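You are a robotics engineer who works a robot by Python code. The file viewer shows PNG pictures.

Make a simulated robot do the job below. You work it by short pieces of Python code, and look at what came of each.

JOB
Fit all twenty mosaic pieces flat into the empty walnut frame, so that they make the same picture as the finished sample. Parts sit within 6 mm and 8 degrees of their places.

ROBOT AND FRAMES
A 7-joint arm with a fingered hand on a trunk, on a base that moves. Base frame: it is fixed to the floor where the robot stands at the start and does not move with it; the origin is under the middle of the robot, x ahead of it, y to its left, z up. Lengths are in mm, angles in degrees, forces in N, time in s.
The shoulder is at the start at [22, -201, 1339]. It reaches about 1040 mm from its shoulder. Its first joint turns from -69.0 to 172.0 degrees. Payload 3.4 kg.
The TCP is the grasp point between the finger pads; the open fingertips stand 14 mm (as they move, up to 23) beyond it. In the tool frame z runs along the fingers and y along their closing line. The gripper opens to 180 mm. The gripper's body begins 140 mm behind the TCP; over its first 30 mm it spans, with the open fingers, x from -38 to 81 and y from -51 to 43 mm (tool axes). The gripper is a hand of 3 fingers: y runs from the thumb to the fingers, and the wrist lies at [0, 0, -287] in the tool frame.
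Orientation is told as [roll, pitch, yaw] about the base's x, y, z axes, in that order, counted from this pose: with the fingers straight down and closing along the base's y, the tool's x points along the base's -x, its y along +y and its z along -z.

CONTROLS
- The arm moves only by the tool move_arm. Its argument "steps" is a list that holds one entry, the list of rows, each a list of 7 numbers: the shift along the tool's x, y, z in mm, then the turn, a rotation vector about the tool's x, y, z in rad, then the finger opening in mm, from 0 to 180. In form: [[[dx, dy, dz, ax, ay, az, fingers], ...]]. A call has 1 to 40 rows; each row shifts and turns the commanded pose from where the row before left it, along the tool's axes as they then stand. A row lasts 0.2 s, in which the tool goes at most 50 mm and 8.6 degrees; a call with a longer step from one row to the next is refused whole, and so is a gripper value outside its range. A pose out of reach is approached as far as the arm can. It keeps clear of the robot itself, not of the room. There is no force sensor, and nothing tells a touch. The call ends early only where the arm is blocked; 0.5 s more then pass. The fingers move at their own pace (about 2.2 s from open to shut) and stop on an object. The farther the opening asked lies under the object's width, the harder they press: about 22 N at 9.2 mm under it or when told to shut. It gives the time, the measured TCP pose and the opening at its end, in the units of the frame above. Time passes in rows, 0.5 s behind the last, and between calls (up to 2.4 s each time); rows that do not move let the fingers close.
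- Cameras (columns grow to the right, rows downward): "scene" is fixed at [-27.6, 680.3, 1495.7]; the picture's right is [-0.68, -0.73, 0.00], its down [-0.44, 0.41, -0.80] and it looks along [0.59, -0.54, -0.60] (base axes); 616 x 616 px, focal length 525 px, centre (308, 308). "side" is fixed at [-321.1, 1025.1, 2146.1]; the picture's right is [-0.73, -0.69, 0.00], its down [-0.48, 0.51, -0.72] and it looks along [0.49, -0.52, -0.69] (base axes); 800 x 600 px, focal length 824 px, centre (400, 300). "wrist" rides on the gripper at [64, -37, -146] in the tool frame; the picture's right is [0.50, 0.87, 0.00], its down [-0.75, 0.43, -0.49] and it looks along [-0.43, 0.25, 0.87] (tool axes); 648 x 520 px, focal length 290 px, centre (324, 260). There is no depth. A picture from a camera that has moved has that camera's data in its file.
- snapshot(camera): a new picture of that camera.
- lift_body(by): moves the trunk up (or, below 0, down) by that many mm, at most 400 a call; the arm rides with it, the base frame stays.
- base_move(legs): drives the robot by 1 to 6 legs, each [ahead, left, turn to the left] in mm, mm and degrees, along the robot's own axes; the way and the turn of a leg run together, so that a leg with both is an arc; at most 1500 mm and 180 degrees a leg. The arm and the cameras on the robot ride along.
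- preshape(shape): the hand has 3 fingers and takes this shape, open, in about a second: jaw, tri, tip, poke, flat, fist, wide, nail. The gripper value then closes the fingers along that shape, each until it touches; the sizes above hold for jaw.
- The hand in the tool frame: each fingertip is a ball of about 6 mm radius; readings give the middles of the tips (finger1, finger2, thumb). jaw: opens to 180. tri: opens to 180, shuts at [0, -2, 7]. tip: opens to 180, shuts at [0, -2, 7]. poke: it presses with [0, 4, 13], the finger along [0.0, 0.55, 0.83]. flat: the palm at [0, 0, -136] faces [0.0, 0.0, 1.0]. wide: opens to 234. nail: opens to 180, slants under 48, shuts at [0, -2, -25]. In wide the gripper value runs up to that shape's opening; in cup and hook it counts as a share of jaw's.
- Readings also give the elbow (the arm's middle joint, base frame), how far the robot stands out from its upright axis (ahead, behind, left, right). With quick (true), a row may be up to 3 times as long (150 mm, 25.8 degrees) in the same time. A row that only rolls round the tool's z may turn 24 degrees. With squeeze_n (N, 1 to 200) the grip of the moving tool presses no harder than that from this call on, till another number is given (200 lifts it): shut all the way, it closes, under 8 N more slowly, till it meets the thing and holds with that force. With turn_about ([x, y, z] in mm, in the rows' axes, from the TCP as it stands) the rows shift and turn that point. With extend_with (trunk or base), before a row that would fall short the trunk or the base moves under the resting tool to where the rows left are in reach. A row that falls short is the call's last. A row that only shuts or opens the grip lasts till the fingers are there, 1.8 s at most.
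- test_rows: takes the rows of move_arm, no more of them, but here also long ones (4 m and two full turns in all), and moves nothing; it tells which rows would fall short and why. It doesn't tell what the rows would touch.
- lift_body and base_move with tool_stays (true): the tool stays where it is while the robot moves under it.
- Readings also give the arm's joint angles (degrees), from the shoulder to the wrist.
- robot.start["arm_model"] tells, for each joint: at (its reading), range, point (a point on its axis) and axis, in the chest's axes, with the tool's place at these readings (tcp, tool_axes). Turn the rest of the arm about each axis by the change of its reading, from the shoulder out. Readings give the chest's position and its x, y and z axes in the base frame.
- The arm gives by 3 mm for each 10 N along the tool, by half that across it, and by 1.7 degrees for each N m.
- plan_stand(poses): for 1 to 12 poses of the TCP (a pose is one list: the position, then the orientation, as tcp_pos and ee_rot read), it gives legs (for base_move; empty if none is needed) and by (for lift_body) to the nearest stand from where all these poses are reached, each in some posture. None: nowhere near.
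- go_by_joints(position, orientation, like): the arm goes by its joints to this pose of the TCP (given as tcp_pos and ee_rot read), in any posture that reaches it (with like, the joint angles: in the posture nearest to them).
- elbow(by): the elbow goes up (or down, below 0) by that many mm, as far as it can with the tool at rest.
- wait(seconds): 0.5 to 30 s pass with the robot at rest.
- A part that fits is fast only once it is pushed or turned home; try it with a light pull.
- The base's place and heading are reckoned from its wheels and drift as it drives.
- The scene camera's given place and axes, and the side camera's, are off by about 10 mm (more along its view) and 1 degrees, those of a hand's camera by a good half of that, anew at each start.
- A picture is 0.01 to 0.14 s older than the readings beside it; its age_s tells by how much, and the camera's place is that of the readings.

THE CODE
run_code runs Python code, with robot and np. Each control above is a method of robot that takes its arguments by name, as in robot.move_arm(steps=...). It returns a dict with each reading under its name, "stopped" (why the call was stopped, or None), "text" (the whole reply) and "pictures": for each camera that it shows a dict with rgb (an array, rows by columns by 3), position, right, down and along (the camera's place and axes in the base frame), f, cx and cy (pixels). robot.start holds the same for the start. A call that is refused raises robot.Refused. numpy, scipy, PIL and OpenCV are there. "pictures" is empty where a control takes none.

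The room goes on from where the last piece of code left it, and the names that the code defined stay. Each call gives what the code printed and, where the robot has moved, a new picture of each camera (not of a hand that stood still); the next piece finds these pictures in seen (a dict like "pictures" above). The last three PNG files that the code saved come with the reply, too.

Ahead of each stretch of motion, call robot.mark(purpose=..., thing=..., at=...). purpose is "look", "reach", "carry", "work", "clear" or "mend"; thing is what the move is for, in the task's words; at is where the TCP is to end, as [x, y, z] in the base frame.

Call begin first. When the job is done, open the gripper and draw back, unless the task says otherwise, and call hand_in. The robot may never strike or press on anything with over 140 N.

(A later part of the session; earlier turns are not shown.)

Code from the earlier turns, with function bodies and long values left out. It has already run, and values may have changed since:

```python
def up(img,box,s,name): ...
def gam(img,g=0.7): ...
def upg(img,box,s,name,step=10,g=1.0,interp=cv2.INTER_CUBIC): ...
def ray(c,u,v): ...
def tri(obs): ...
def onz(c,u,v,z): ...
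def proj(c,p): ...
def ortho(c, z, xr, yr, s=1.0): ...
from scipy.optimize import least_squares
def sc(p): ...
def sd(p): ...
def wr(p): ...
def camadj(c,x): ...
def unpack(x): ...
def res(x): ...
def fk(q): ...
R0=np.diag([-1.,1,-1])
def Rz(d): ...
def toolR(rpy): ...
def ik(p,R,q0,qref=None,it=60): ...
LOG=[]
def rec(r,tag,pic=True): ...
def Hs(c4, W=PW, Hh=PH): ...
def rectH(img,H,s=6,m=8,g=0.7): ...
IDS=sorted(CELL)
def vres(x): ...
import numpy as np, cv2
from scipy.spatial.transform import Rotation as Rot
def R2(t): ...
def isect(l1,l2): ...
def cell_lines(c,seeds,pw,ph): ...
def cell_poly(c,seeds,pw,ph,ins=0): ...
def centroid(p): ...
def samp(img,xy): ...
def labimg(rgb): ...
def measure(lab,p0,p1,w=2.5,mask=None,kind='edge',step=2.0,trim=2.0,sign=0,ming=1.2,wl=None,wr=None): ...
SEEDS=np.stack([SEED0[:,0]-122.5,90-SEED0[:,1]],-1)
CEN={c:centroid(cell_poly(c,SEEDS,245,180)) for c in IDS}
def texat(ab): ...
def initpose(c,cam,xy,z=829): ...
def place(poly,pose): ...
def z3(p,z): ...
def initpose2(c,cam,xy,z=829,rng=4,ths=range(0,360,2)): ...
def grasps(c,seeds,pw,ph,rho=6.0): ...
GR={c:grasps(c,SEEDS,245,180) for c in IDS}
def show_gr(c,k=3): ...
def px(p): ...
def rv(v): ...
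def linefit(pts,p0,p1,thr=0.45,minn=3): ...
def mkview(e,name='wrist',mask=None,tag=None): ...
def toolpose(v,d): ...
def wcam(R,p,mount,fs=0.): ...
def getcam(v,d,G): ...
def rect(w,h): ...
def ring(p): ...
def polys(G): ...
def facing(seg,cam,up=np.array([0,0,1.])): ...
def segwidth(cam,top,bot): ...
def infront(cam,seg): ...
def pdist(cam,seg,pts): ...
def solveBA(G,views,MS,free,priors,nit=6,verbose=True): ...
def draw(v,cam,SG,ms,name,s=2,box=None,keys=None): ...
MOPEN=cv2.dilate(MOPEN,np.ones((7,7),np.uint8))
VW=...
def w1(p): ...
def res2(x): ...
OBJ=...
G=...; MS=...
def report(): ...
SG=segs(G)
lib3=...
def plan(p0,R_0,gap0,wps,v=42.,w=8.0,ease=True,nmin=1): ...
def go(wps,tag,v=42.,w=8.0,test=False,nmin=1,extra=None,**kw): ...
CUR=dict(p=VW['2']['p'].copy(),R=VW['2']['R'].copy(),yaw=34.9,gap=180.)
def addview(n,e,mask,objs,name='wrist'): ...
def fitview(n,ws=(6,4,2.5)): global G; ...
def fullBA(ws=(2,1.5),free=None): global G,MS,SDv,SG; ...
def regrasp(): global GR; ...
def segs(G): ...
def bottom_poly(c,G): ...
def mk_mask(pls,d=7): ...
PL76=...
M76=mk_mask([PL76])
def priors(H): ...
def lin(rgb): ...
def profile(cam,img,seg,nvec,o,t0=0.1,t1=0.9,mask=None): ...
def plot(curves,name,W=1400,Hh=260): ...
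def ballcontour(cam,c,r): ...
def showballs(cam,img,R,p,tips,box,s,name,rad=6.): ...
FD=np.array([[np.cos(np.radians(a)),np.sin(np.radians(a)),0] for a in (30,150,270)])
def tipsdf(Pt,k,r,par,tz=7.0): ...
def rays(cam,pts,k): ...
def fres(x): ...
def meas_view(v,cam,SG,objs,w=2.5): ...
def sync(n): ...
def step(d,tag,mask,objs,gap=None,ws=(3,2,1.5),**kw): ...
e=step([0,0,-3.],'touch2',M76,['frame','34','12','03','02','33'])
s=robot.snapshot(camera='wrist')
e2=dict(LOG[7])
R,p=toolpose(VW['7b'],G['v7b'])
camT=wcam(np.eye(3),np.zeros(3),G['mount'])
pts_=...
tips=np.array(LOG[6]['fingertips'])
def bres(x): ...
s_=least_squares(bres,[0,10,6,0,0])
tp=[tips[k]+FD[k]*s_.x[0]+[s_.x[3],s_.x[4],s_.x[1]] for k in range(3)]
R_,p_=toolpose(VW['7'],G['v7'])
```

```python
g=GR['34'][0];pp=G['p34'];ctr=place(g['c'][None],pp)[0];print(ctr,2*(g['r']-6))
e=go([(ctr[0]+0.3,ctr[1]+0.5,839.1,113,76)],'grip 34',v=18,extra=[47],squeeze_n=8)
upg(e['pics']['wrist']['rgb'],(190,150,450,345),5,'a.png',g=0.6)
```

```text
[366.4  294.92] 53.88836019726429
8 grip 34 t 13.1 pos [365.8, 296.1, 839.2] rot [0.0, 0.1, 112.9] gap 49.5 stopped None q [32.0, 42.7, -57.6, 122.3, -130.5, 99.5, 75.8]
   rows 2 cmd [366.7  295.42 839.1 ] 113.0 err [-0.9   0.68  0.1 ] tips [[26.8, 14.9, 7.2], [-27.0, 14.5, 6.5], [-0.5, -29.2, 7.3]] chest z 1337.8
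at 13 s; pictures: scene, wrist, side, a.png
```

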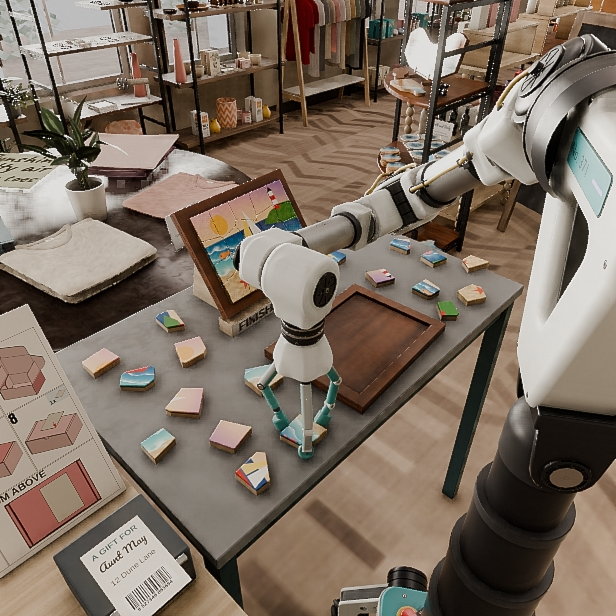

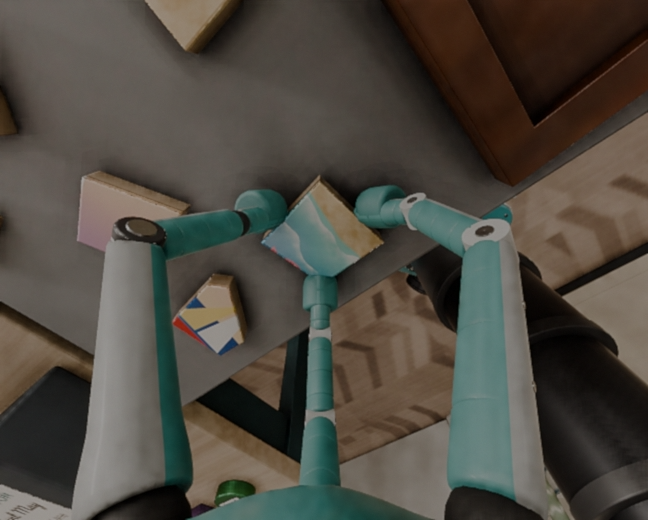

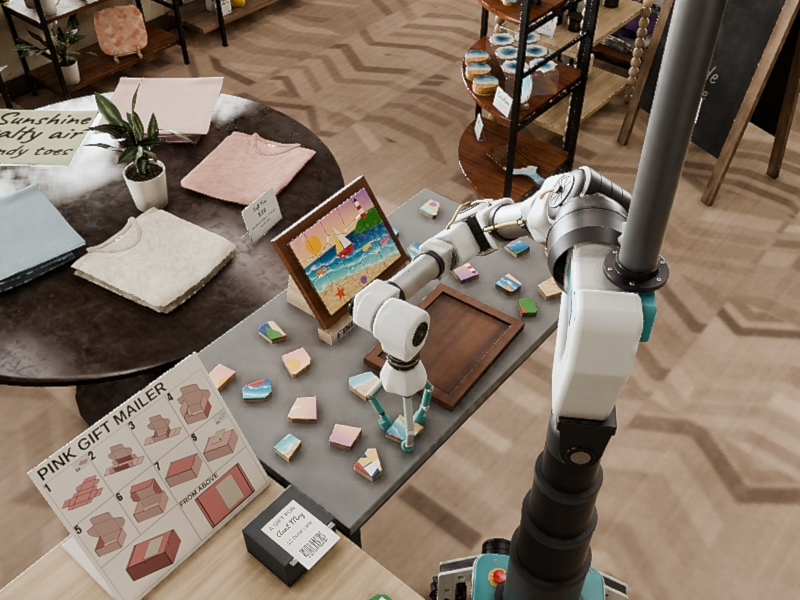

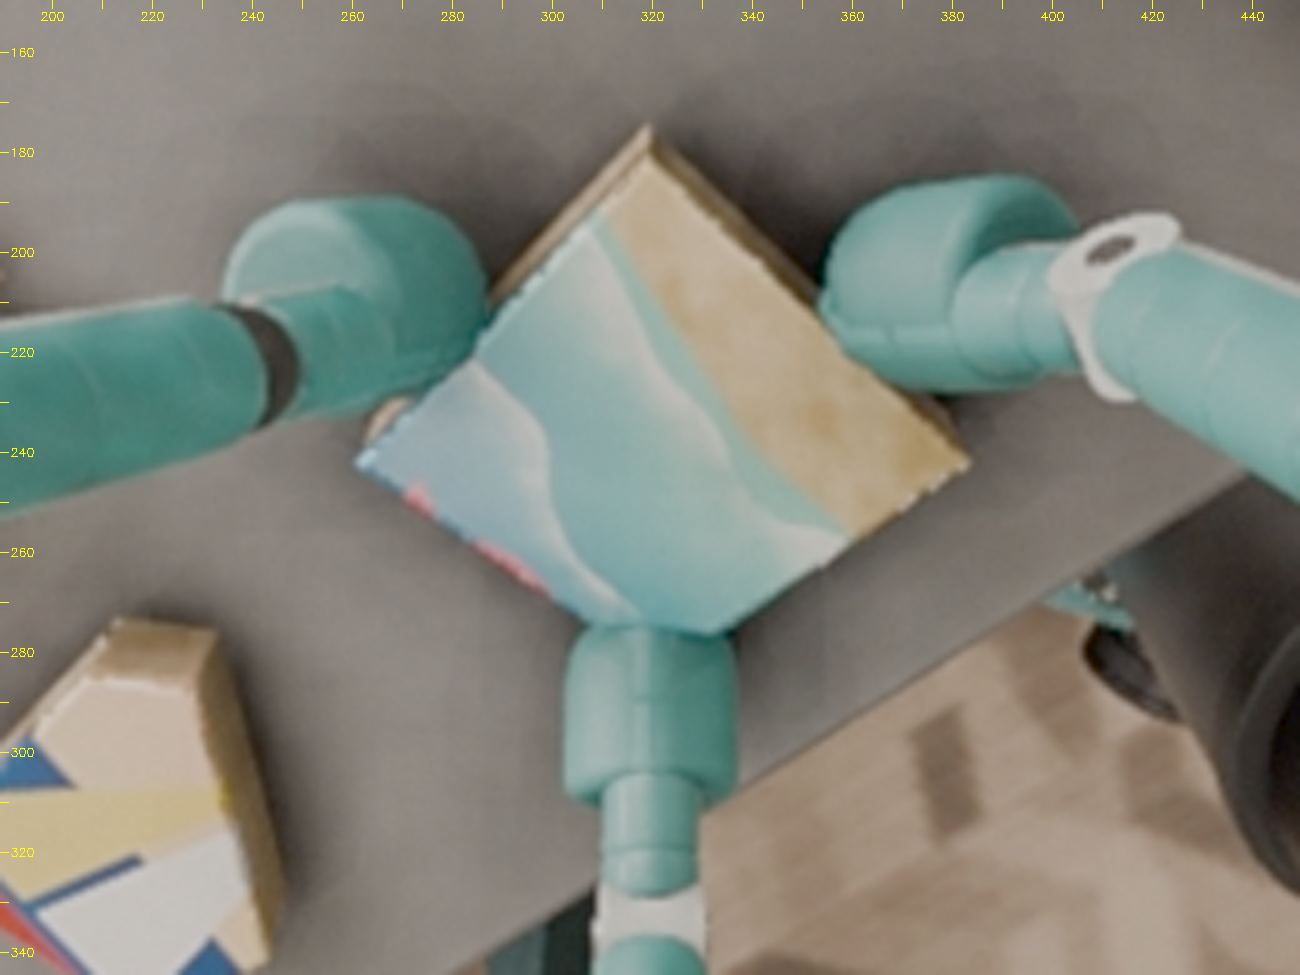

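```python
PL50=np.array([(110,225),(135,214),(160,218),(233,209),(236,198),(250,189),(268,188),(281,196),(288,210),(281,224),(248,235),(168,261),(187,415),(194,478),(240,492),(301,484),(305,400),(309,314),(302,307),(302,283),(320,268),(337,283),(338,307),(330,314),(334,400),(340,484),(400,493),(443,507),(446,480),(451,360),(457,260),(410,230),(380,229),(362,224),(352,211),(358,195),(372,186),(392,184),(404,194),(424,191),(427,199),(473,221),(508,219),(518,260),(537,400),(550,520),(68,520),(104,243)])
def fmask(e,d=5):
    t=np.array(e['fingertips']);r=np.hypot(t[:,0],t[:,1]).mean()
    if r>70: return MOPEN.copy()
    return mk_mask([PL50+(PL76-PL50)*(r-30.2)/(43.8-30.2)],d)
lib4 = r'''
def freeze():
    global PLY,ZT,TH,ZF,ZFL,CENT,NBR
    PLY=polys(G);ZT,TH,ZF,ZFL=G['z'];sd_=G['seeds'].reshape(-1,2)
    NBR={c:[l[2] for l in cell_lines(c,sd_,*G['pic'])] for c in IDS}
def ztop(c): return ZT+TH+(ZFL if c in PLACED else 0)
FLIP=np.diag([-1.,1,-1])
def heldpose(R,p,h):
    """h: x,y,z of the top's centre in the tool frame, turn, two tilts -> world rotation and place"""
    return R@rv([h[4],h[5],0])@FLIP@Rz(h[3]),p+R@h[:3]
def toheld(R,p,pose,z):
    M=FLIP.T@R.T@Rz(pose[2]);nz=R.T@np.array([0,0,1.]);ax=np.cross([0,0,-1.],nz);t=np.degrees(ax[:2])
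    M=FLIP.T@rv([t[0],t[1],0]).T@R.T@Rz(pose[2])
    return np.r_[R.T@(np.r_[pose[:2],z]-p),np.degrees(np.arctan2(M[1,0],M[0,0])),t]
def lsegs(v,X,objs,held):
    o={};R,p=toolpose(v,X['v'])
    for c in objs:
        if c=='frame':
            fi,fo=place(rect(*G['fdim'][:2]),X['frame']),place(rect(*G['fdim'][2:]),X['frame'])
            o['fi']=ring(z3(fi,ZT+ZF));o['fo']=ring(z3(fo,ZT+ZF));o['ff']=ring(z3(fi,ZT+ZFL));o['fb']=ring(z3(fo,ZT))
        elif c==held:
            Rw,pw=heldpose(R,p,X['h']);o['t'+c]=ring(z3(PLY[c],0)@Rw.T+pw);o['b'+c]=ring(z3(PLY[c],-TH)@Rw.T+pw)
        else:
            q=X[c];P2=place(PLY[c],q);z=ztop(c)+(X['dz'][0] if c in PLACED else 0)
            T=z3(P2,z)
            if len(q)>3: T[:,2]+=q[3]+(P2-q[:2])@np.radians(q[4:6])
            o['t'+c]=ring(T);o['b'+c]=ring(T-[0,0,TH])
    for c in objs:
        if c in PLACED and c!=held:
            for i,nb in enumerate(NBR[c]):
                if nb in PLACED and nb in objs and nb!=held and c<nb:
                    o['s'+c+nb]=((o['t'+c][i]+o['t'+nb][NBR[nb].index(c)][::-1])/2)[None]
    return o,wcam(R,p,G['mount'],G['fs'][0])
def hullmask(cam,pts,d=5):
    m=np.zeros((520,648),np.uint8)
    if ((pts-cam['position'])@cam['along']<30).any(): return m
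    q=np.clip(proj(cam,pts),-3000,3000);cv2.fillConvexPoly(m,cv2.convexHull(np.round(q).astype(np.int32)),1);return cv2.dilate(m,np.ones((d,d),np.uint8))
def samplemask(cam):
    m=np.zeros((520,648),np.uint8)
    q=SAMPLEPTS[(SAMPLEPTS-cam['position'])@cam['along']>20]
    if len(q)>2: cv2.fillConvexPoly(m,cv2.convexHull(np.round(np.clip(proj(cam,q),-5000,5000)).astype(np.int32)),1)
    return m
def lmeasure(v,X,objs,held,w):
    SGl,cam=lsegs(v,X,objs,held);base=v['mask']|samplemask(cam);out=[];m1=base.copy();dm=2*int(np.ceil(w))+1
    if held: m1|=hullmask(cam,np.r_[SGl['t'+held][:,0],SGl['b'+held][:,0]],dm+2)
    m2=m1.copy()
    for c in objs:
        if c in PLACED and c!=held: m2|=hullmask(cam,np.r_[SGl['t'+c][:,0],SGl['b'+c][:,0]],dm+2)
    out+=meas_view(dict(v,mask=m2),cam,SGl,[c for c in objs if c not in PLACED and c!=held],w)
    def add(key,i,ww,mask,scale=1.,**kw):
        sg=SGl[key][i]
        if not infront(cam,sg): return
        a=proj(cam,sg);pts,_=measure(v['lab'],a[0],a[1],ww,mask,**kw);lf=linefit(pts,a[0],a[1],minn=3 if kw.get('kind','edge')=='edge' else 5)
        if lf: out.append((key,i,lf[0],lf[1]*scale,lf[2]))
    for c in objs:
        if c in PLACED or c==held:
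            mk=v['mask'] if c==held else m1
            for i,sg in enumerate(SGl['t'+c]):
                nb=NBR[c][i]
                if not infront(cam,sg): continue
                if c!=held and nb in PLACED and nb!=held and nb in objs:
                    other=SGl['t'+nb][NBR[nb].index(c)]
                    if segwidth(cam,sg,other)<3.0:
                        if c<nb: add('s'+c+nb,0,min(w,2),mk,2.0,kind='ridge',ming=0.5)
                    else: add('t'+c,i,1.5,mk,2.0,sign=-1)
                    continue
                if facing(sg,cam)>0:
                    sw=segwidth(cam,sg,SGl['b'+c][i])
                    if sw>3.5: add('t'+c,i,min(w,sw/2),mk,1.3)
                    elif sw>1.5: add('t'+c,i,min(w,2),mk,2.2,sign=-1)
                    elif sw<0.4: add('t'+c,i,w,mk,1.3)
                else: add('t'+c,i,w,mk,1.0)
    return out
def visible(v,c,X):
    cam=wcam(*toolpose(v,X['v']),G['mount']);q=np.r_[POSE[c][:2],ztop(c)]
    if (q-cam['position'])@cam['along']<60 or np.linalg.norm(q-cam['position'])>480: return False
    u=proj(cam,q);return -25<u[0]<673 and -25<u[1]<500
def track(e,held=None,hsig=(1,1,.3,1.5,.5,.5),ws=(4,2.5,1.5),sig=None,commit=True,fsig=(.25,.25,.08),psig=(.4,.4,.5),free3=(),skip=(),quiet=False,v0=None):
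    v=mkview(e,mask=fmask(e));X={'v':np.zeros(6) if v0 is None else np.array(v0,float),'frame':FRAME.copy(),'dz':np.zeros(1)};PS={'v':np.array([.8,.8,.6,.12,.12,.1]),'frame':np.array(fsig),'dz':np.array([DZS])}
    objs=['frame']+[c for c in IDS if c not in skip and (c==held or visible(v,c,X))]
    for c in objs[1:]:
        if c==held: X['h']=HELD['h'].copy();PS['h']=np.array(hsig,float)
        else:
            X[c]=POSE[c].copy();PS[c]=np.array(psig if c in PLACED else SIG[c],float)
            if sig and c in sig: PS[c]=np.array(sig[c],float)
            if c in free3: X[c]=np.r_[X[c],0,0,0];PS[c]=np.r_[PS[c],5,8,8]
    keys=list(X);x0=np.concatenate([X[k] for k in keys]);ps=np.concatenate([PS[k] for k in keys]);x=x0.copy();x0[:6]=0;idx=np.cumsum([0]+[len(X[k]) for k in keys])
    un=lambda x:{k:x[a:b] for k,a,b in zip(keys,idx[:-1],idx[1:])}
    for w in ws:
        ms=lmeasure(v,un(x),objs,held,w);pts=np.array([m[2] for m in ms]);sg_=np.array([m[3] for m in ms])
        def rf(x):
            SGl,cam=lsegs(v,un(x),objs,held);return (pdist(cam,np.array([SGl[m[0]][m[1]] for m in ms]),pts)/sg_[:,None]).ravel()
        r=rf(x);J=np.stack([(rf(x+1e-4*np.eye(len(x))[i])-r)/1e-4 for i in range(len(x))],1);dx=np.zeros(len(x))
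        for it in range(12):
            wt=1/(1+((r+J@dx)/(2.0*max(1,8/2**it)))**2);A=J.T@(J*wt[:,None])+np.diag(1/ps**2)
            dx=-np.linalg.solve(A,J.T@(wt*r)+(x-x0)/ps**2)
        x=x+dx
    r=rf(x);Xn=un(x);SD=un(np.sqrt(np.diag(np.linalg.inv(A))));SGl,cam=lsegs(v,Xn,objs,held);R,p=toolpose(v,Xn['v'])
    T=dict(v=v,X=Xn,SD=SD,SG=SGl,cam=cam,ms=ms,R=R,p=p,objs=objs,held=held,r=r.reshape(-1,2),e=e,eu=Rot.from_matrix(R@R0.T).as_euler('xyz',degrees=True))
    if held:
        Rw,pw=heldpose(R,p,Xn['h']);T['hw']=np.r_[pw[:2],np.degrees(np.arctan2(Rw[1,0],Rw[0,0]))];T['hz']=pw[2];T['hn']=np.degrees(Rw[:2,2])
    if not quiet:
        print('  tcp',p,'eu',T['eu'],'dv',Xn['v'],'| n',len(ms),'med %.2f out %d'%(np.median(np.abs(r)),(np.abs(r)>3.5).sum()),'frame d',Xn['frame']-FRAME,'dz',Xn['dz'])
        if held: print('  held',Xn['h'],'+-',SD['h'],'change',Xn['h']-HELD['h'],'edges',sum(m[0]=='t'+held for m in ms),'\n   world',T['hw'],'top %.2f'%T['hz'],'lean',T['hn'])
        mv={c:Xn[c][:3]-POSE[c] for c in objs[1:] if c!=held};print('  moved',{c:np.round(d,1).tolist() for c,d in mv.items() if np.abs(d).max()>0.35})
    if commit: commitT(T)
    e['T']=T;return T
def commitT(T):
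    FRAME[:]=T['X']['frame']
    for c in T['objs'][1:]:
        if c==T['held']: HELD['h']=T['X']['h'].copy()
        else:
            POSE[c]=T['X'][c][:3].copy()
            if c not in PLACED: SIG[c]=np.maximum(T['SD'][c][:3],[.2,.2,.3])
def show(T,name='a.png',box=(130,70,510,380),s=3.5,bottom=False):
    keys=[k for k in T['SG'] if k[0]=='t' or k in('fi','fo') or (bottom and k[0]=='b')]
    return draw(dict(T['v'],mask=None),T['cam'],T['SG'],T['ms'],name,s,box,keys)
'''
open('lib4.py','w').write(lib4); exec(lib4)
for n in '567': pass
fullBA((1.5,));freeze()
PLACED=[];DZS=0.5;FRAME=G['frame'].copy();POSE={c:G['p'+c].copy() for c in IDS};SIG={c:np.array([.6,.6,.8]) for c in IDS};HELD={}
sp=G['sample'];Rs=Rz(sp[3])@rv([sp[4],0,0])
corn=np.r_[z3(rect(300,234),-5)@Rs.T+sp[:3],z3(rect(300,234),-28)@Rs.T+sp[:3],[[648,230,ZT],[675,-78,ZT],[648,230,ZT+36],[675,-78,ZT+36],[830,203,ZT],[850,-30,ZT]]]
SAMPLEPTS=np.concatenate([a+(b-a)*np.linspace(0,1,12)[:,None] for a in corn for b in corn])
T=track(LOG[8],sig={'34':(2,2,3)},free3=['34']);print(T['X']['34'],T['SD']['34'])
a=show(T,box=(190,150,450,345),s=5)
```

```text
n 1280 med 0.49 out 0.025 prior 36.2
mount [ 1.63 -0.8  -1.44 -0.39  0.27 -0.41] +- [0.63 0.6  3.48 0.04 0.04 0.15]
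fs [-0.] +- [0.]
pic [250.38 184.13] +- [0.36 0.29]
ins [0.09] +- [0.03]
z [811.03  13.68  18.72  11.3 ] +- [3.52 0.14 0.15 0.3 ]
frame [459.37  58.9  -83.51] +- [0.4  0.5  0.14]
fdim [250.99 184.61 294.01 227.74] +- [0.33 0.25 0.39 0.32]
sample [729.51  83.52 949.09 -85.07  54.95   0.08] +- [0.64 1.09 3.5  0.16 0.1  0.06]
S [-14.23   2.11  -4.53  -0.32   0.18  -0.98] 117
D [ 5.49  9.12 -5.48  0.13 -0.43 -0.63] 99
0 [-2.16 -4.53 -0.07 -0.01  0.09 -0.2 ] 71
1 [ 0.28 -1.56 -0.24  0.03  0.04 -0.1 ] 85
2 [-0.19 -0.03  0.29  0.    0.03 -0.09] 84
3 [0.22 0.23 0.1  0.05 0.01 0.01] 66
4 [0.11 0.86 0.47 0.02 0.05 0.  ] 31
5 [ 0.23 -0.46 -0.22  0.02  0.02  0.02] 29
6 [-0.57  0.41 -0.17  0.04 -0.02  0.05] 29
7 [ 0.22 -0.95 -0.15  0.04 -0.07  0.04] 29
  tcp [366.72 295.85 839.3 ] eu [ -0.02   0.1  112.96] dv [0.61 0.34 0.   0.06 0.03 0.03] | n 23 med 0.23 out 0 frame d [-0.05  0.03 -0.  ] dz [0.]
  moved {'34': [-0.6, 0.9, -0.1]}
[363.1  297.02   9.57  -0.14   0.01  -0.09] [0.32 0.28 0.21 0.59 0.72 0.55]
at 13 s; pictures: a.png
```

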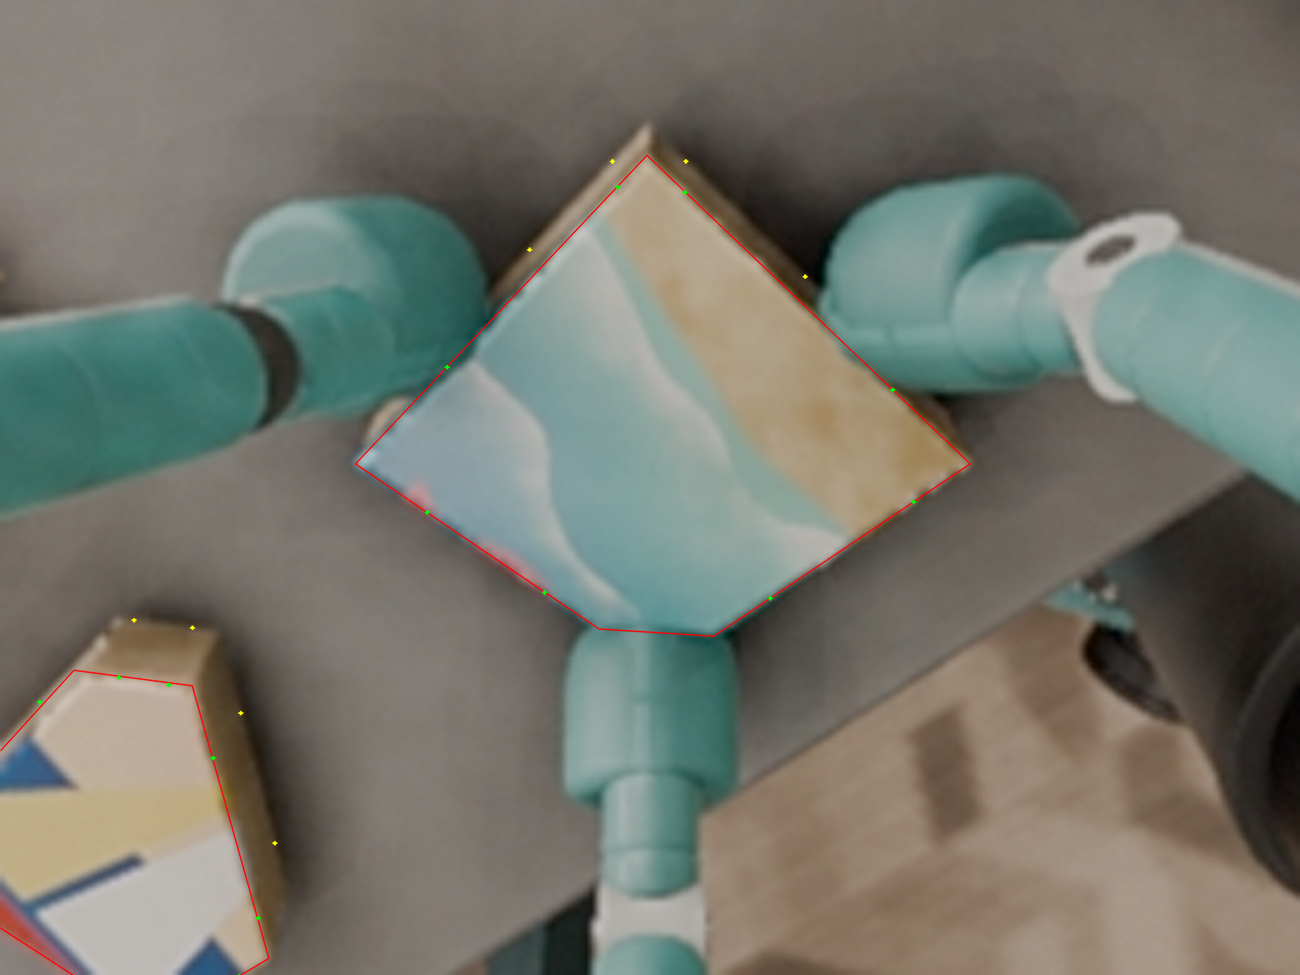

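```python
lib5 = r'''
def wrap(a): return (a+180)%360-180
def w2f(pose): return np.r_[(pose[:2]-FRAME[:2])@R2(FRAME[2]),wrap(pose[2]-FRAME[2])]
def f2w(q): return np.r_[R2(FRAME[2])@q[:2]+FRAME[:2],q[2]+FRAME[2]]
def dev(c,pose=None): return w2f(POSE[c] if pose is None else pose)-np.r_[CEN[c],0]
def nom(c,d=(0,0,0)): return f2w(np.r_[CEN[c],0]+d)
def take(c,T):
    HELD.update(c=c,h=toheld(T['R'],T['p'],POSE[c],ztop(c)));print('held',HELD['h'])
def wp_far(pose,zt_,yaw_near,gap):
    """waypoint for the held piece at this pose, from the model alone"""
    h=HELD['h'];Rw,_=heldpose(toolR([0,0,0]),np.zeros(3),h);th0=np.degrees(np.arctan2(Rw[1,0],Rw[0,0]))
    y=yaw_near+wrap(pose[2]-th0-yaw_near);p=np.r_[pose[:2],zt_]-toolR([0,0,y])@h[:3];return (*p,y,gap)
def wp_near(T,pose,zt_,gap=None):
    """waypoint for the held piece at this pose, as a step from where the last picture shows it"""
    dy=wrap(pose[2]-T['hw'][2]);off=np.r_[T['hw'][:2],T['hz']]-T['p']
    p=np.r_[pose[:2],zt_]-Rz(dy)@off+(T['e']['cmd']['p']-T['p']);return (*p,T['e']['cmd']['yaw']+dy,CUR['gap'] if gap is None else gap)
def clear(c,pose,others=None):
    """least gap from piece c at pose to each wall and laid neighbour"""
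    P_=place(PLY[c],pose);out={};q=(P_-FRAME[:2])@R2(FRAME[2]);w,h=G['fdim'][:2]/2
    for nb in NBR[c]:
        if nb in 'TBLR': out[nb]={'T':h-q[:,1].max(),'B':h+q[:,1].min(),'L':w+q[:,0].min(),'R':w-q[:,0].max()}[nb]
        elif nb in PLACED: out[nb]=polygap(P_,place(PLY[nb],POSE[nb]))
    return {k:round(float(v),2) for k,v in out.items()}
def normals(P_):
    T=np.roll(P_,-1,0)-P_;T=T/np.hypot(*T.T)[:,None];return np.stack([-T[:,1],T[:,0]],-1)
def polygap(A,B):
    f=lambda A,B:(((B[None]-A[:,None])*normals(A)[:,None]).sum(-1)).min(1).max()
    return max(f(A,B),f(B,A))
'''
open('lib5.py','w').write(lib5); exec(lib5)
take('34',T)
c='34';w=wp_far(nom(c,(-2,2,0)),ZT+ZF+TH+5,20,47);print(w)
p=CUR['p'];wps=[(p[0],p[1]-1,862,113,47),(p[0]+25,p[1]-70,884,95,47),(w[0]+5,w[1]+50,882,w[3]+12,47),w]
Q=go(wps,'t',test=True);print(Q)
```

```text
held [  -2.52    2.89   14.59 -103.38   -0.02   -0.1 ]
(np.float64(405.40122668330986), np.float64(-46.63292677682367), np.float64(863.0211668525293), np.float64(19.87575661288497), 47)
14 rows: every row is in reach
fingertips at the last pose, as now bent (base frame): [[375.0, -41.0, 856.0], [425.0, -23.0, 856.0], [415.0, -74.0, 856.0]]
[[366.7  294.69 859.61 113.    47.  ]
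 [376.69 270.46 877.25 107.05  47.  ]
 [387.75 241.12 882.99  99.23  47.  ]
 [393.65 212.3  884.    91.42  47.  ]
 [397.56 184.55 883.96  83.6   47.  ]
 [401.01 157.64 883.88  75.78  47.  ]
 [403.96 131.17 883.74  67.96  47.  ]
 [406.39 104.74 883.53  60.14  47.  ]
 [408.27  77.96 883.24  52.32  47.  ]
 [409.58  50.43 882.85  44.5   47.  ]
 [410.28  21.75 882.36  36.69  47.  ]
 [409.92  -8.64 879.92  28.87  47.  ]
 [406.93 -34.93 868.48  22.61  47.  ]
 [405.4  -46.63 863.02  19.88  47.  ]]
at 13 s; pictures: scene, wrist, side
```

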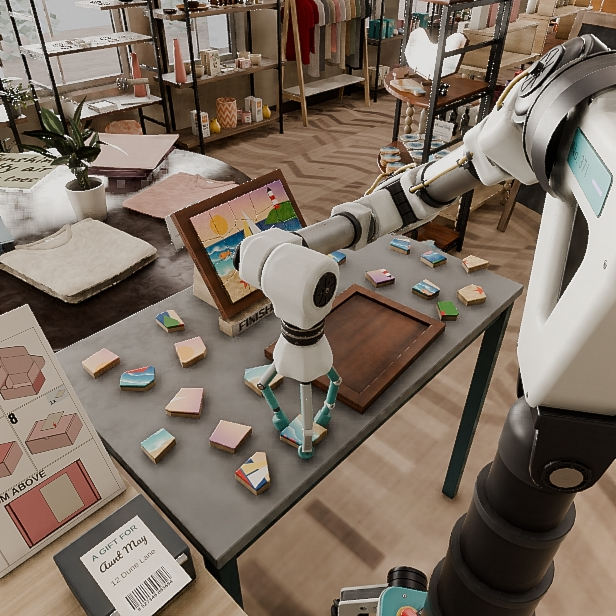

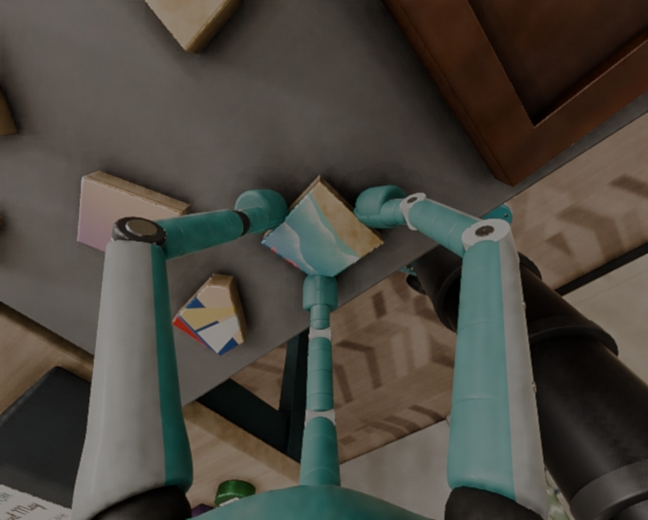

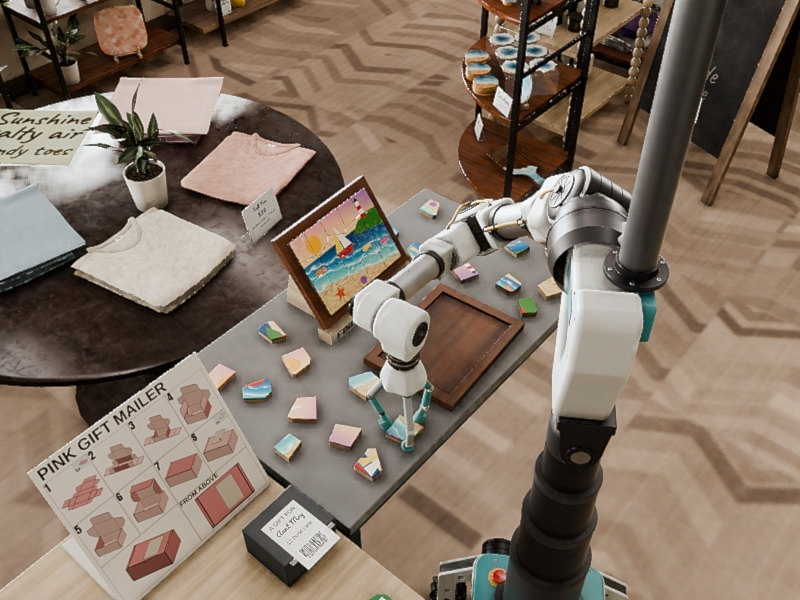

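```python
lib3b=lib3.replace("np.linalg.norm(np.diff(K[:,:3],axis=0),axis=1)/v","np.linalg.norm(np.diff(K[:,:3],axis=0)*[1,1,ZW],axis=1)/v").replace("np.linalg.norm(np.diff(Q[:,:3],axis=0),axis=1)/v","np.linalg.norm(np.diff(Q[:,:3],axis=0)*[1,1,ZW],axis=1)/v")
ZW=2.0;exec(lib3b)
NAME={'00':'top left sky','01':'sun','02':'sail tip','03':'violet sky','04':'lighthouse','10':'orange fish','11':'sea left of the boat','12':'sailboat','13':'foot of the hill','14':'green hill','20':'left shallows','21':'shallows','22':'hull','23':'yellow fish','24':'pink fish','30':'starfish','31':'sand','32':'purple ball','33':'shore','34':'bottom right shore'}
def mk(purpose,c,at): robot.mark(purpose=purpose,thing='mosaic piece (%s)'%NAME[c],at=[round(float(x),1) for x in at[:3]])
mk('carry','34',(w[0],w[1],854))
e=go(wps,'hover 34')
T=track(e,held='34');print(dev('34',T['hw']),clear('34',T['hw']));a=show(T)
```

```text
9 hover 34 t 17.6 pos [404.5, -44.9, 862.5] rot [-0.2, 0.1, 19.7] gap 49.6 stopped None q [4.3, 110.0, -59.1, 132.4, -116.6, 37.5, 149.1]
   rows 15 cmd [405.4  -46.63 863.02] 19.88 err [-0.9   1.73 -0.52] tips [[25.3, 15.6, 7.3], [-27.0, 15.6, 7.4], [-0.5, -29.2, 7.3]] chest z 1338.4
  tcp [404.05 -45.05 863.98] eu [-0.37  0.33 19.65] dv [ 0.33 -0.4   1.05 -0.22  0.07 -0.1 ] | n 42 med 0.75 out 6 frame d [-0.24  0.34 -0.  ] dz [0.]
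  held [  -2.48    2.99   14.47 -103.82    0.18   -0.22] +- [0.11 0.1  0.23 0.19 0.3  0.34] change [ 0.04  0.1  -0.11 -0.44  0.2  -0.12] edges 4 
   world [405.33 -41.52 -84.17] top 849.48 lean [-0.08  0.56]
  moved {'04': [1.8, -0.8, -0.7], '10': [-0.0, -0.1, -1.0], '14': [-0.5, -0.2, -0.2], '23': [0.6, -0.6, -0.1], '33': [-0.6, -0.0, -0.1]}
[-3.33  0.93 -0.66] {'R': 3.43, 'B': 0.94}
at 18 s; pictures: scene, wrist, side, a.png
```

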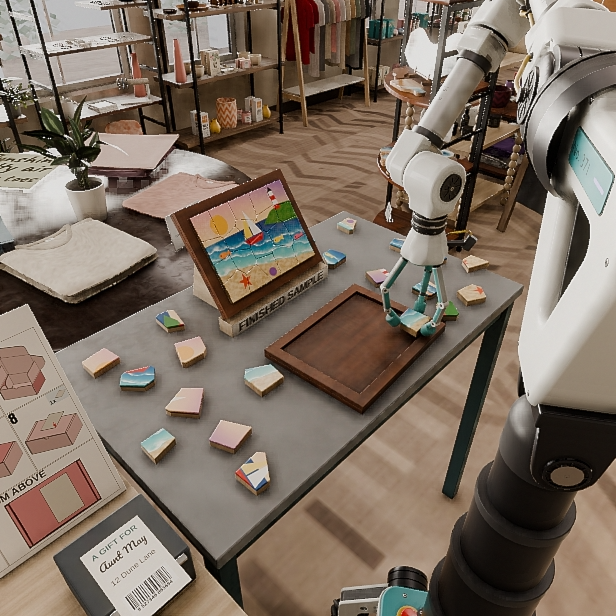

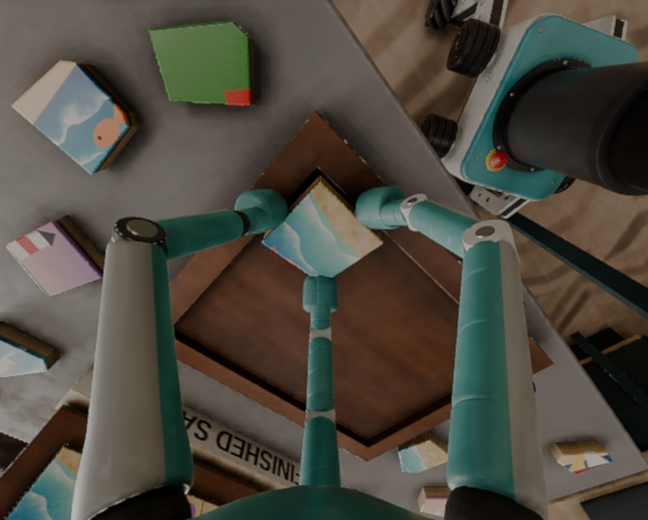

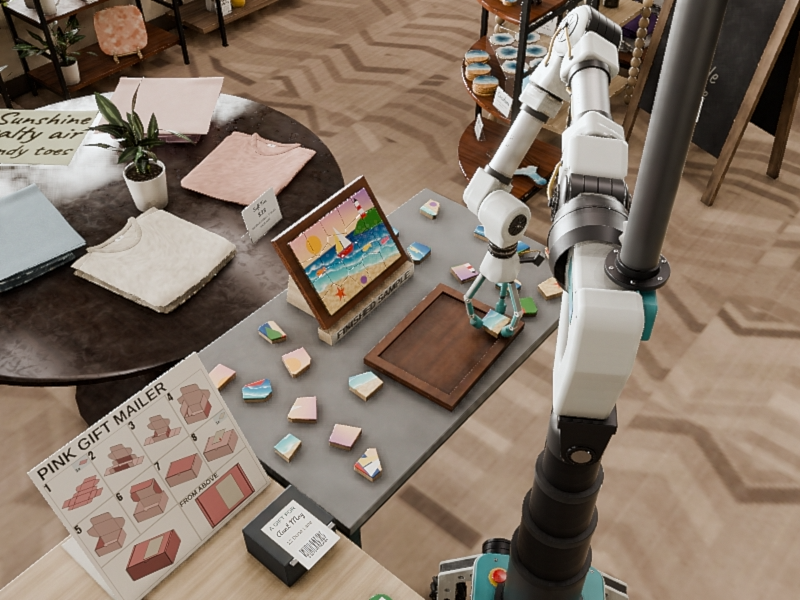

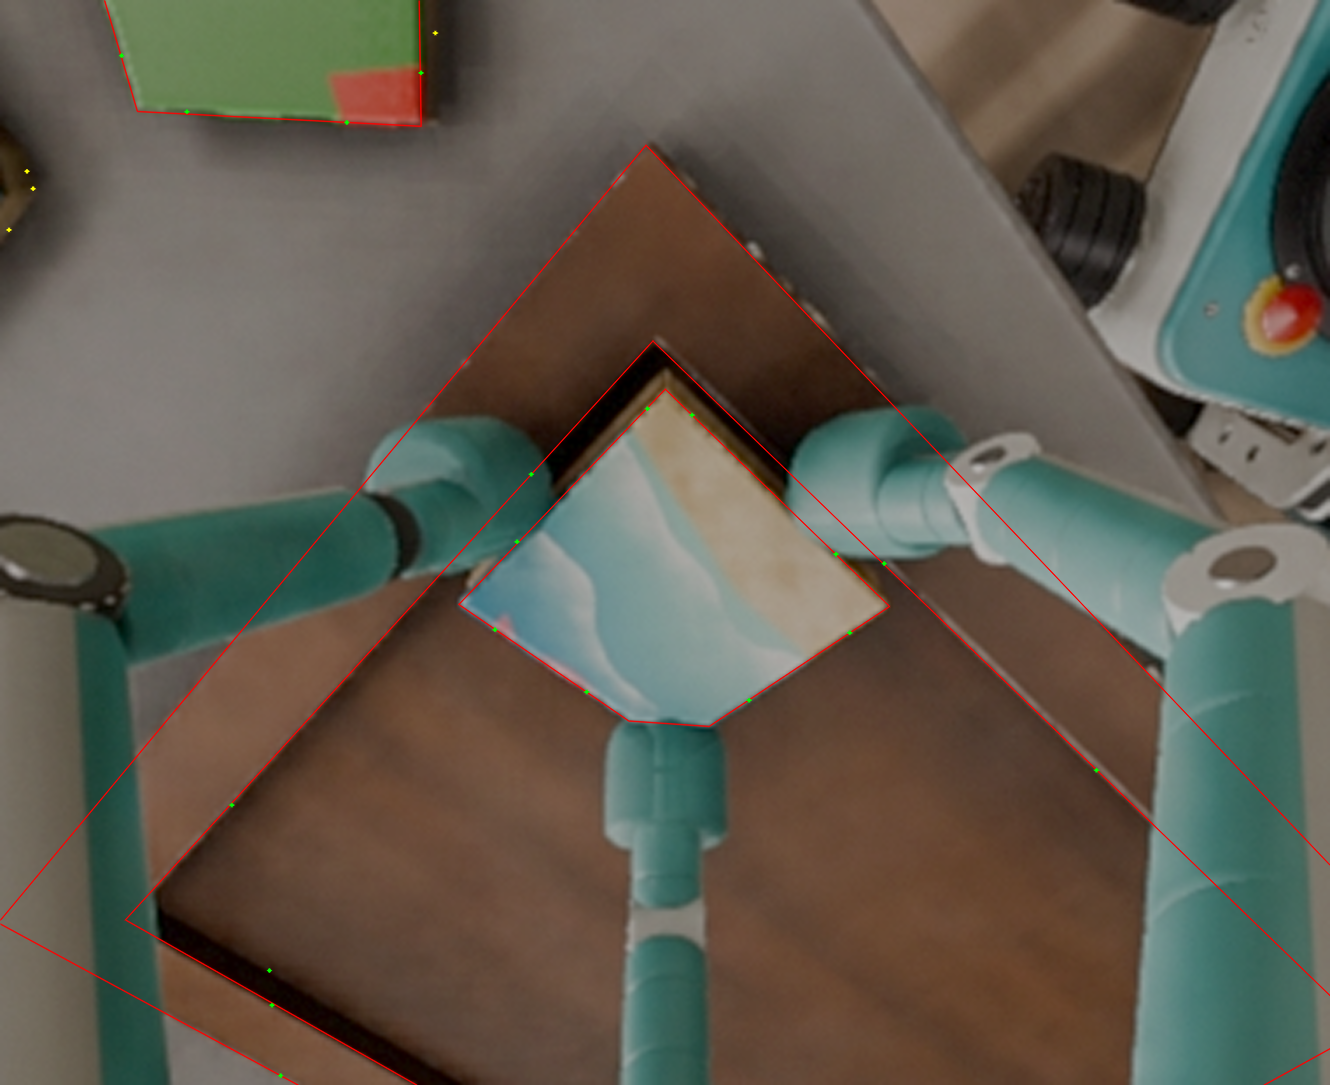

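```python
def tview(n,T,objs):
    v=dict(T['v']);m=v['mask']|samplemask(T['cam'])
    if T['held']: m=m|hullmask(T['cam'],np.r_[T['SG']['t'+T['held']][:,0],T['SG']['b'+T['held']][:,0]],7)
    for c in T['objs']:
        if c in PLACED and c!=T['held']: m=m|hullmask(T['cam'],np.r_[T['SG']['t'+c][:,0],T['SG']['b'+c][:,0]],7)
    v['mask']=m;VW[n]=v;G['v'+n]=T['X']['v'].copy();OBJ[n]=objs
def priors(H):
    r=[H['mount']/[4,4,4,.5,.5,.5],H['fs']/0.0005,(H['ins']-0.2)/0.5,H['bins']/5,[H['sample'][5]/0.2],(H['z'][3:]-8)/5,[(H['mount'][2]+1.44)/0.05]]
    for n,v in VW.items():
        s=[10,10,10,1,1,1] if v['kind']!='wrist' else ([4,4,.6,.1,.1,.5] if n=='0' else [3,3,.6,.1,.1,.4] if n=='1' else [.6,.6,.6,.1,.1,.08])
        r.append(H['v'+n]/s)
    r.append((H['seeds']-(SEEDS*[250/245,183.6/180]).ravel())/5)
    return np.concatenate(r)
tview('9',T,['frame','14','10','04','23','33','12'])
fullBA((3,2,1.5))
draw(VW['9'],getcam(VW['9'],G['v9'],G),SG,MS['9'],'a.png',3,(0,0,520,480),keys=[k for k in SG if k[0] in 'tf' and k!='fb'])
```

```text
n 1348 med 0.51 out 0.048 prior 29.8
n 1352 med 0.5 out 0.037 prior 28.0
n 1374 med 0.53 out 0.031 prior 28.3
mount [ 1.23 -1.02 -1.44 -0.39  0.31 -0.37] +- [0.71 0.6  0.05 0.04 0.04 0.15]
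fs [0.] +- [0.]
pic [250.65 184.52] +- [0.43 0.33]
ins [0.2] +- [0.03]
z [810.58  13.98  19.12  11.41] +- [0.49 0.13 0.14 0.26]
frame [459.33  59.21 -83.55] +- [0.47 0.62 0.15]
fdim [251.1  184.46 293.83 227.53] +- [0.4  0.3  0.47 0.37]
sample [729.71  83.59 948.82 -85.11  54.97   0.11] +- [0.8  1.25 0.34 0.17 0.1  0.06]
S [-13.98   3.03  -5.    -0.34   0.16  -1.01] 119
D [ 5.3  10.43 -6.05  0.11 -0.46 -0.66] 100
0 [-2.77 -4.27 -0.03  0.    0.08 -0.19] 70
1 [-0.21 -1.4  -0.25  0.05  0.02 -0.1 ] 85
2 [-0.5   0.11  0.36  0.02  0.01 -0.1 ] 85
3 [-0.05  0.33  0.11  0.09  0.02  0.01] 65
4 [0.16 0.85 0.38 0.01 0.06 0.01] 32
5 [ 0.29 -0.46 -0.36  0.01  0.02  0.02] 29
6 [-0.52  0.41 -0.31  0.04 -0.03  0.06] 29
7 [ 0.28 -0.95 -0.3   0.02 -0.08  0.04] 29
9 [ 0.45 -0.19  0.43 -0.06  0.04 -0.03] 44
at 18 s; pictures: a.png
```

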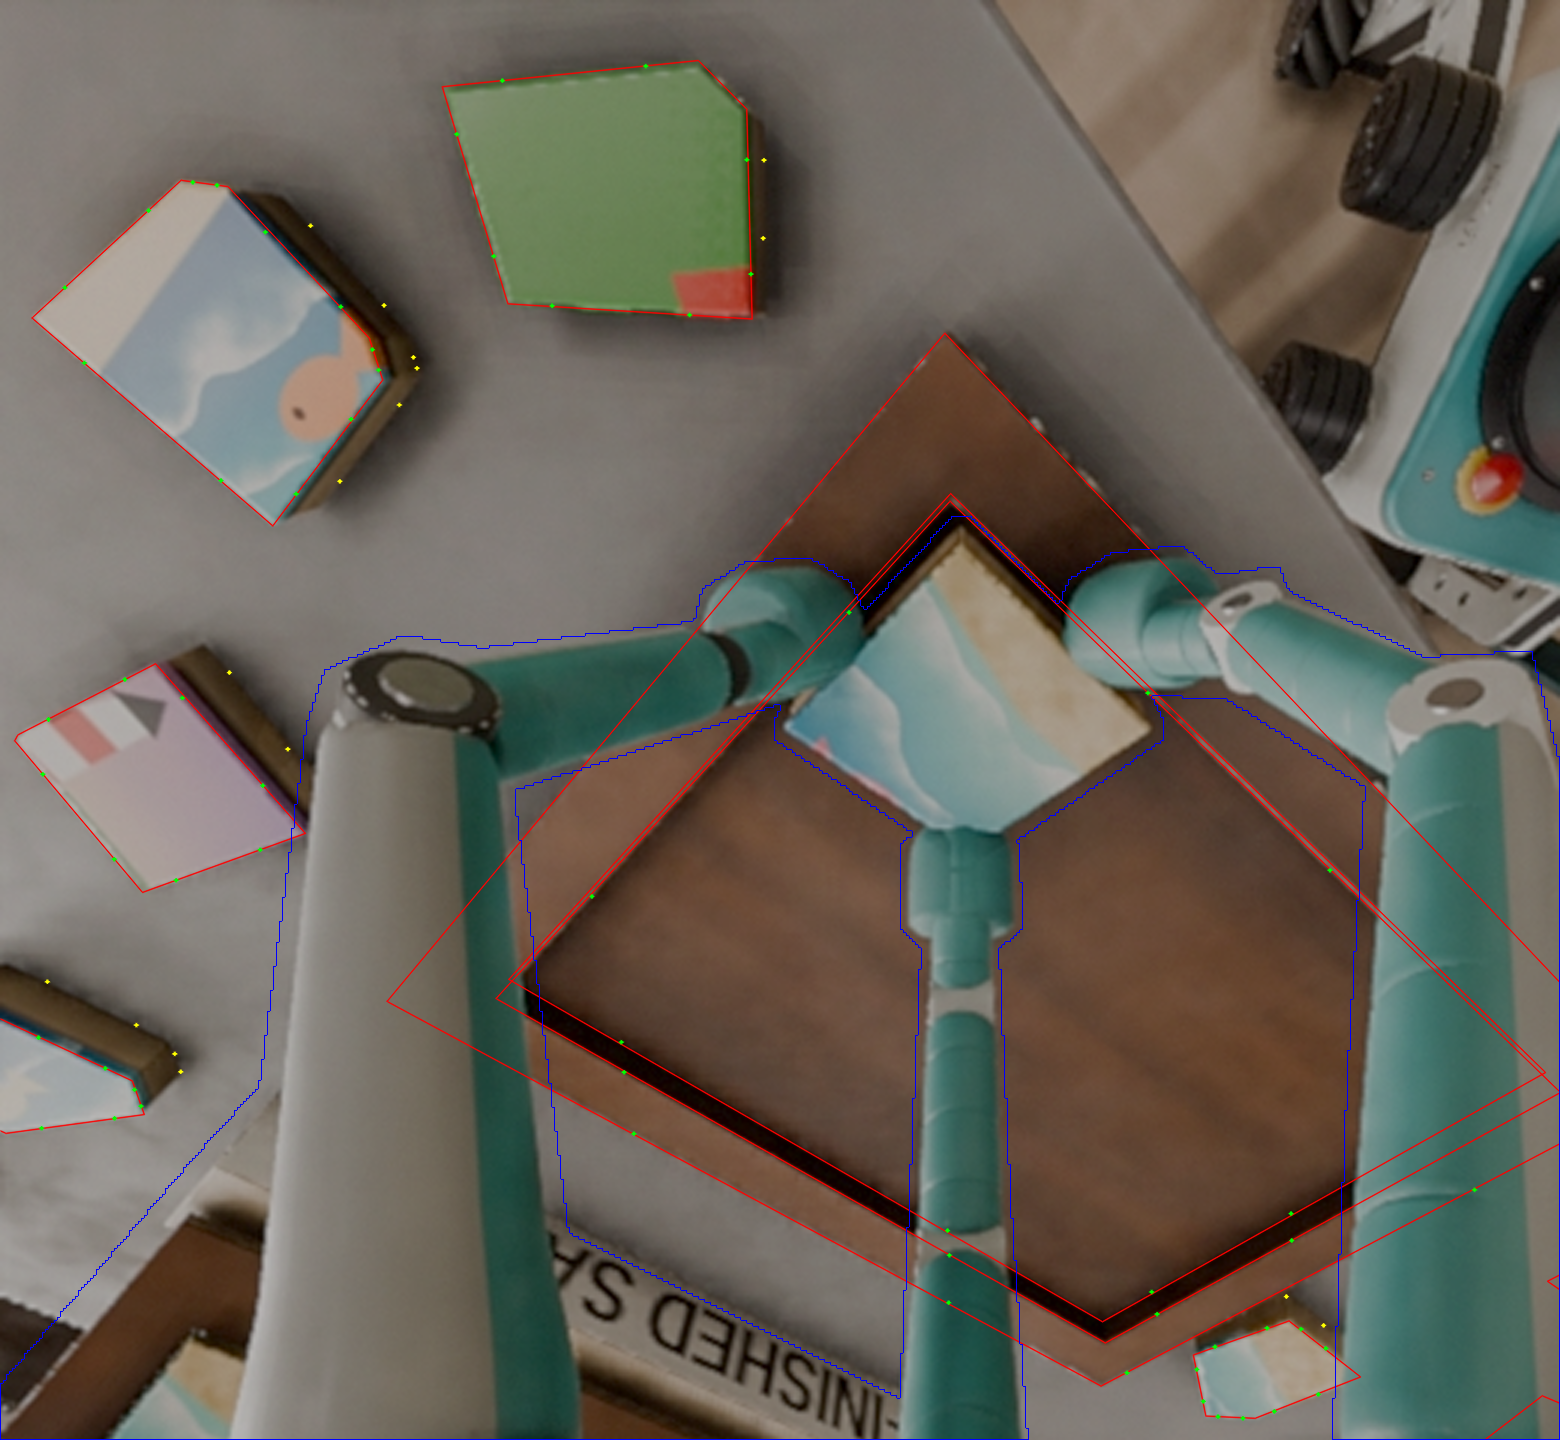

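```python
freeze();FRAME=G['frame'].copy();POSE={c:G['p'+c].copy() for c in IDS};SIG={c:np.array([.6,.6,.8]) for c in IDS}
TIPZ=toolpose(VW['7'],G['v7'])[1][2]-ZT;print('TIPZ',TIPZ)
T=track(LOG[8],sig={'34':(2,2,3)});take('34',T)
T=track(LOG[9],held='34');print(dev('34',T['hw']),clear('34',T['hw']))
zrel=ZT+ZF+TIPZ+0.9-HELD['h'][2];print('top at release',zrel,'drop',zrel-(ZT+ZFL+TH))
w1_=wp_near(T,nom('34',(-1.8,1.8,0)),zrel+5.5);w2_=wp_near(T,nom('34',(-1.2,1.2,0)),zrel);print(w1_,w2_)
e=go([w1_,w2_],'in 34',v=12)
T=track(e,held='34');print(dev('34',T['hw']),clear('34',T['hw']));a=show(T)
```

```text
TIPZ 23.814085025945246
  tcp [366.75 295.78 839.19] eu [ -0.05   0.07 112.95] dv [ 0.64  0.27 -0.12  0.1   0.01  0.03] | n 23 med 0.36 out 2 frame d [-0.05  0.04 -0.  ] dz [0.]
  moved {'34': [-0.6, 0.8, -0.2]}
held [  -2.91    2.6    14.62 -103.42   -0.05   -0.07]
  tcp [403.94 -44.8  863.59] eu [-0.3   0.25 19.69] dv [ 0.22 -0.15  0.66 -0.12  0.02 -0.06] | n 42 med 0.58 out 1 frame d [-0.03  0.15  0.01] dz [0.]
  held [  -2.91    2.73   14.47 -103.84    0.15   -0.31] +- [0.11 0.1  0.23 0.19 0.3  0.34] change [-0.    0.13 -0.15 -0.42  0.2  -0.24] edges 4 
   world [405.73 -41.33 -84.14] top 849.09 lean [-0.21  0.4 ]
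  moved {'33': [-0.4, 0.1, -0.1]}
[-3.33  1.2  -0.61] {'R': 3.48, 'B': 1.08}
top at release 839.9455562794734 drop 3.9725148653078577
(np.float64(406.2041569171342), np.float64(-48.10844365345414), np.float64(859.3736743408471), np.float64(20.48560249613712), 47.0) (np.float64(405.67552950498106), np.float64(-48.77218536460412), np.float64(853.8736743408471), np.float64(20.48560249613712), 47.0)
10 in 34 t 18.5 pos [404.6, -48.1, 854.0] rot [-0.1, 0.2, 20.4] gap 49.7 stopped None q [3.9, 108.9, -59.5, 131.4, -117.5, 37.3, 148.7]
   rows 3 cmd [405.68 -48.77 853.87] 20.49 err [-1.08  0.67  0.13] tips [[25.3, 15.6, 7.3], [-27.0, 15.6, 7.4], [-0.5, -29.2, 7.3]] chest z 1338.4
  tcp [404.11 -46.8  855.19] eu [-0.17  0.29 20.24] dv [-1.01  0.29  0.82 -0.07  0.04 -0.1 ] | n 41 med 0.46 out 1 frame d [-0.09  0.06  0.  ] dz [0.]
  held [  -3.09    2.76   14.48 -103.81   -0.07   -0.27] +- [0.11 0.09 0.23 0.19 0.29 0.34] change [-0.18  0.03  0.01  0.03 -0.22  0.04] edges 4 
   world [406.   -43.2  -83.57] top 840.68 lean [-0.02  0.1 ]
  moved {}
[-1.38  1.34 -0.04] {'R': 1.79, 'B': 1.49}
at 18 s; pictures: scene, wrist, side, a.png
```

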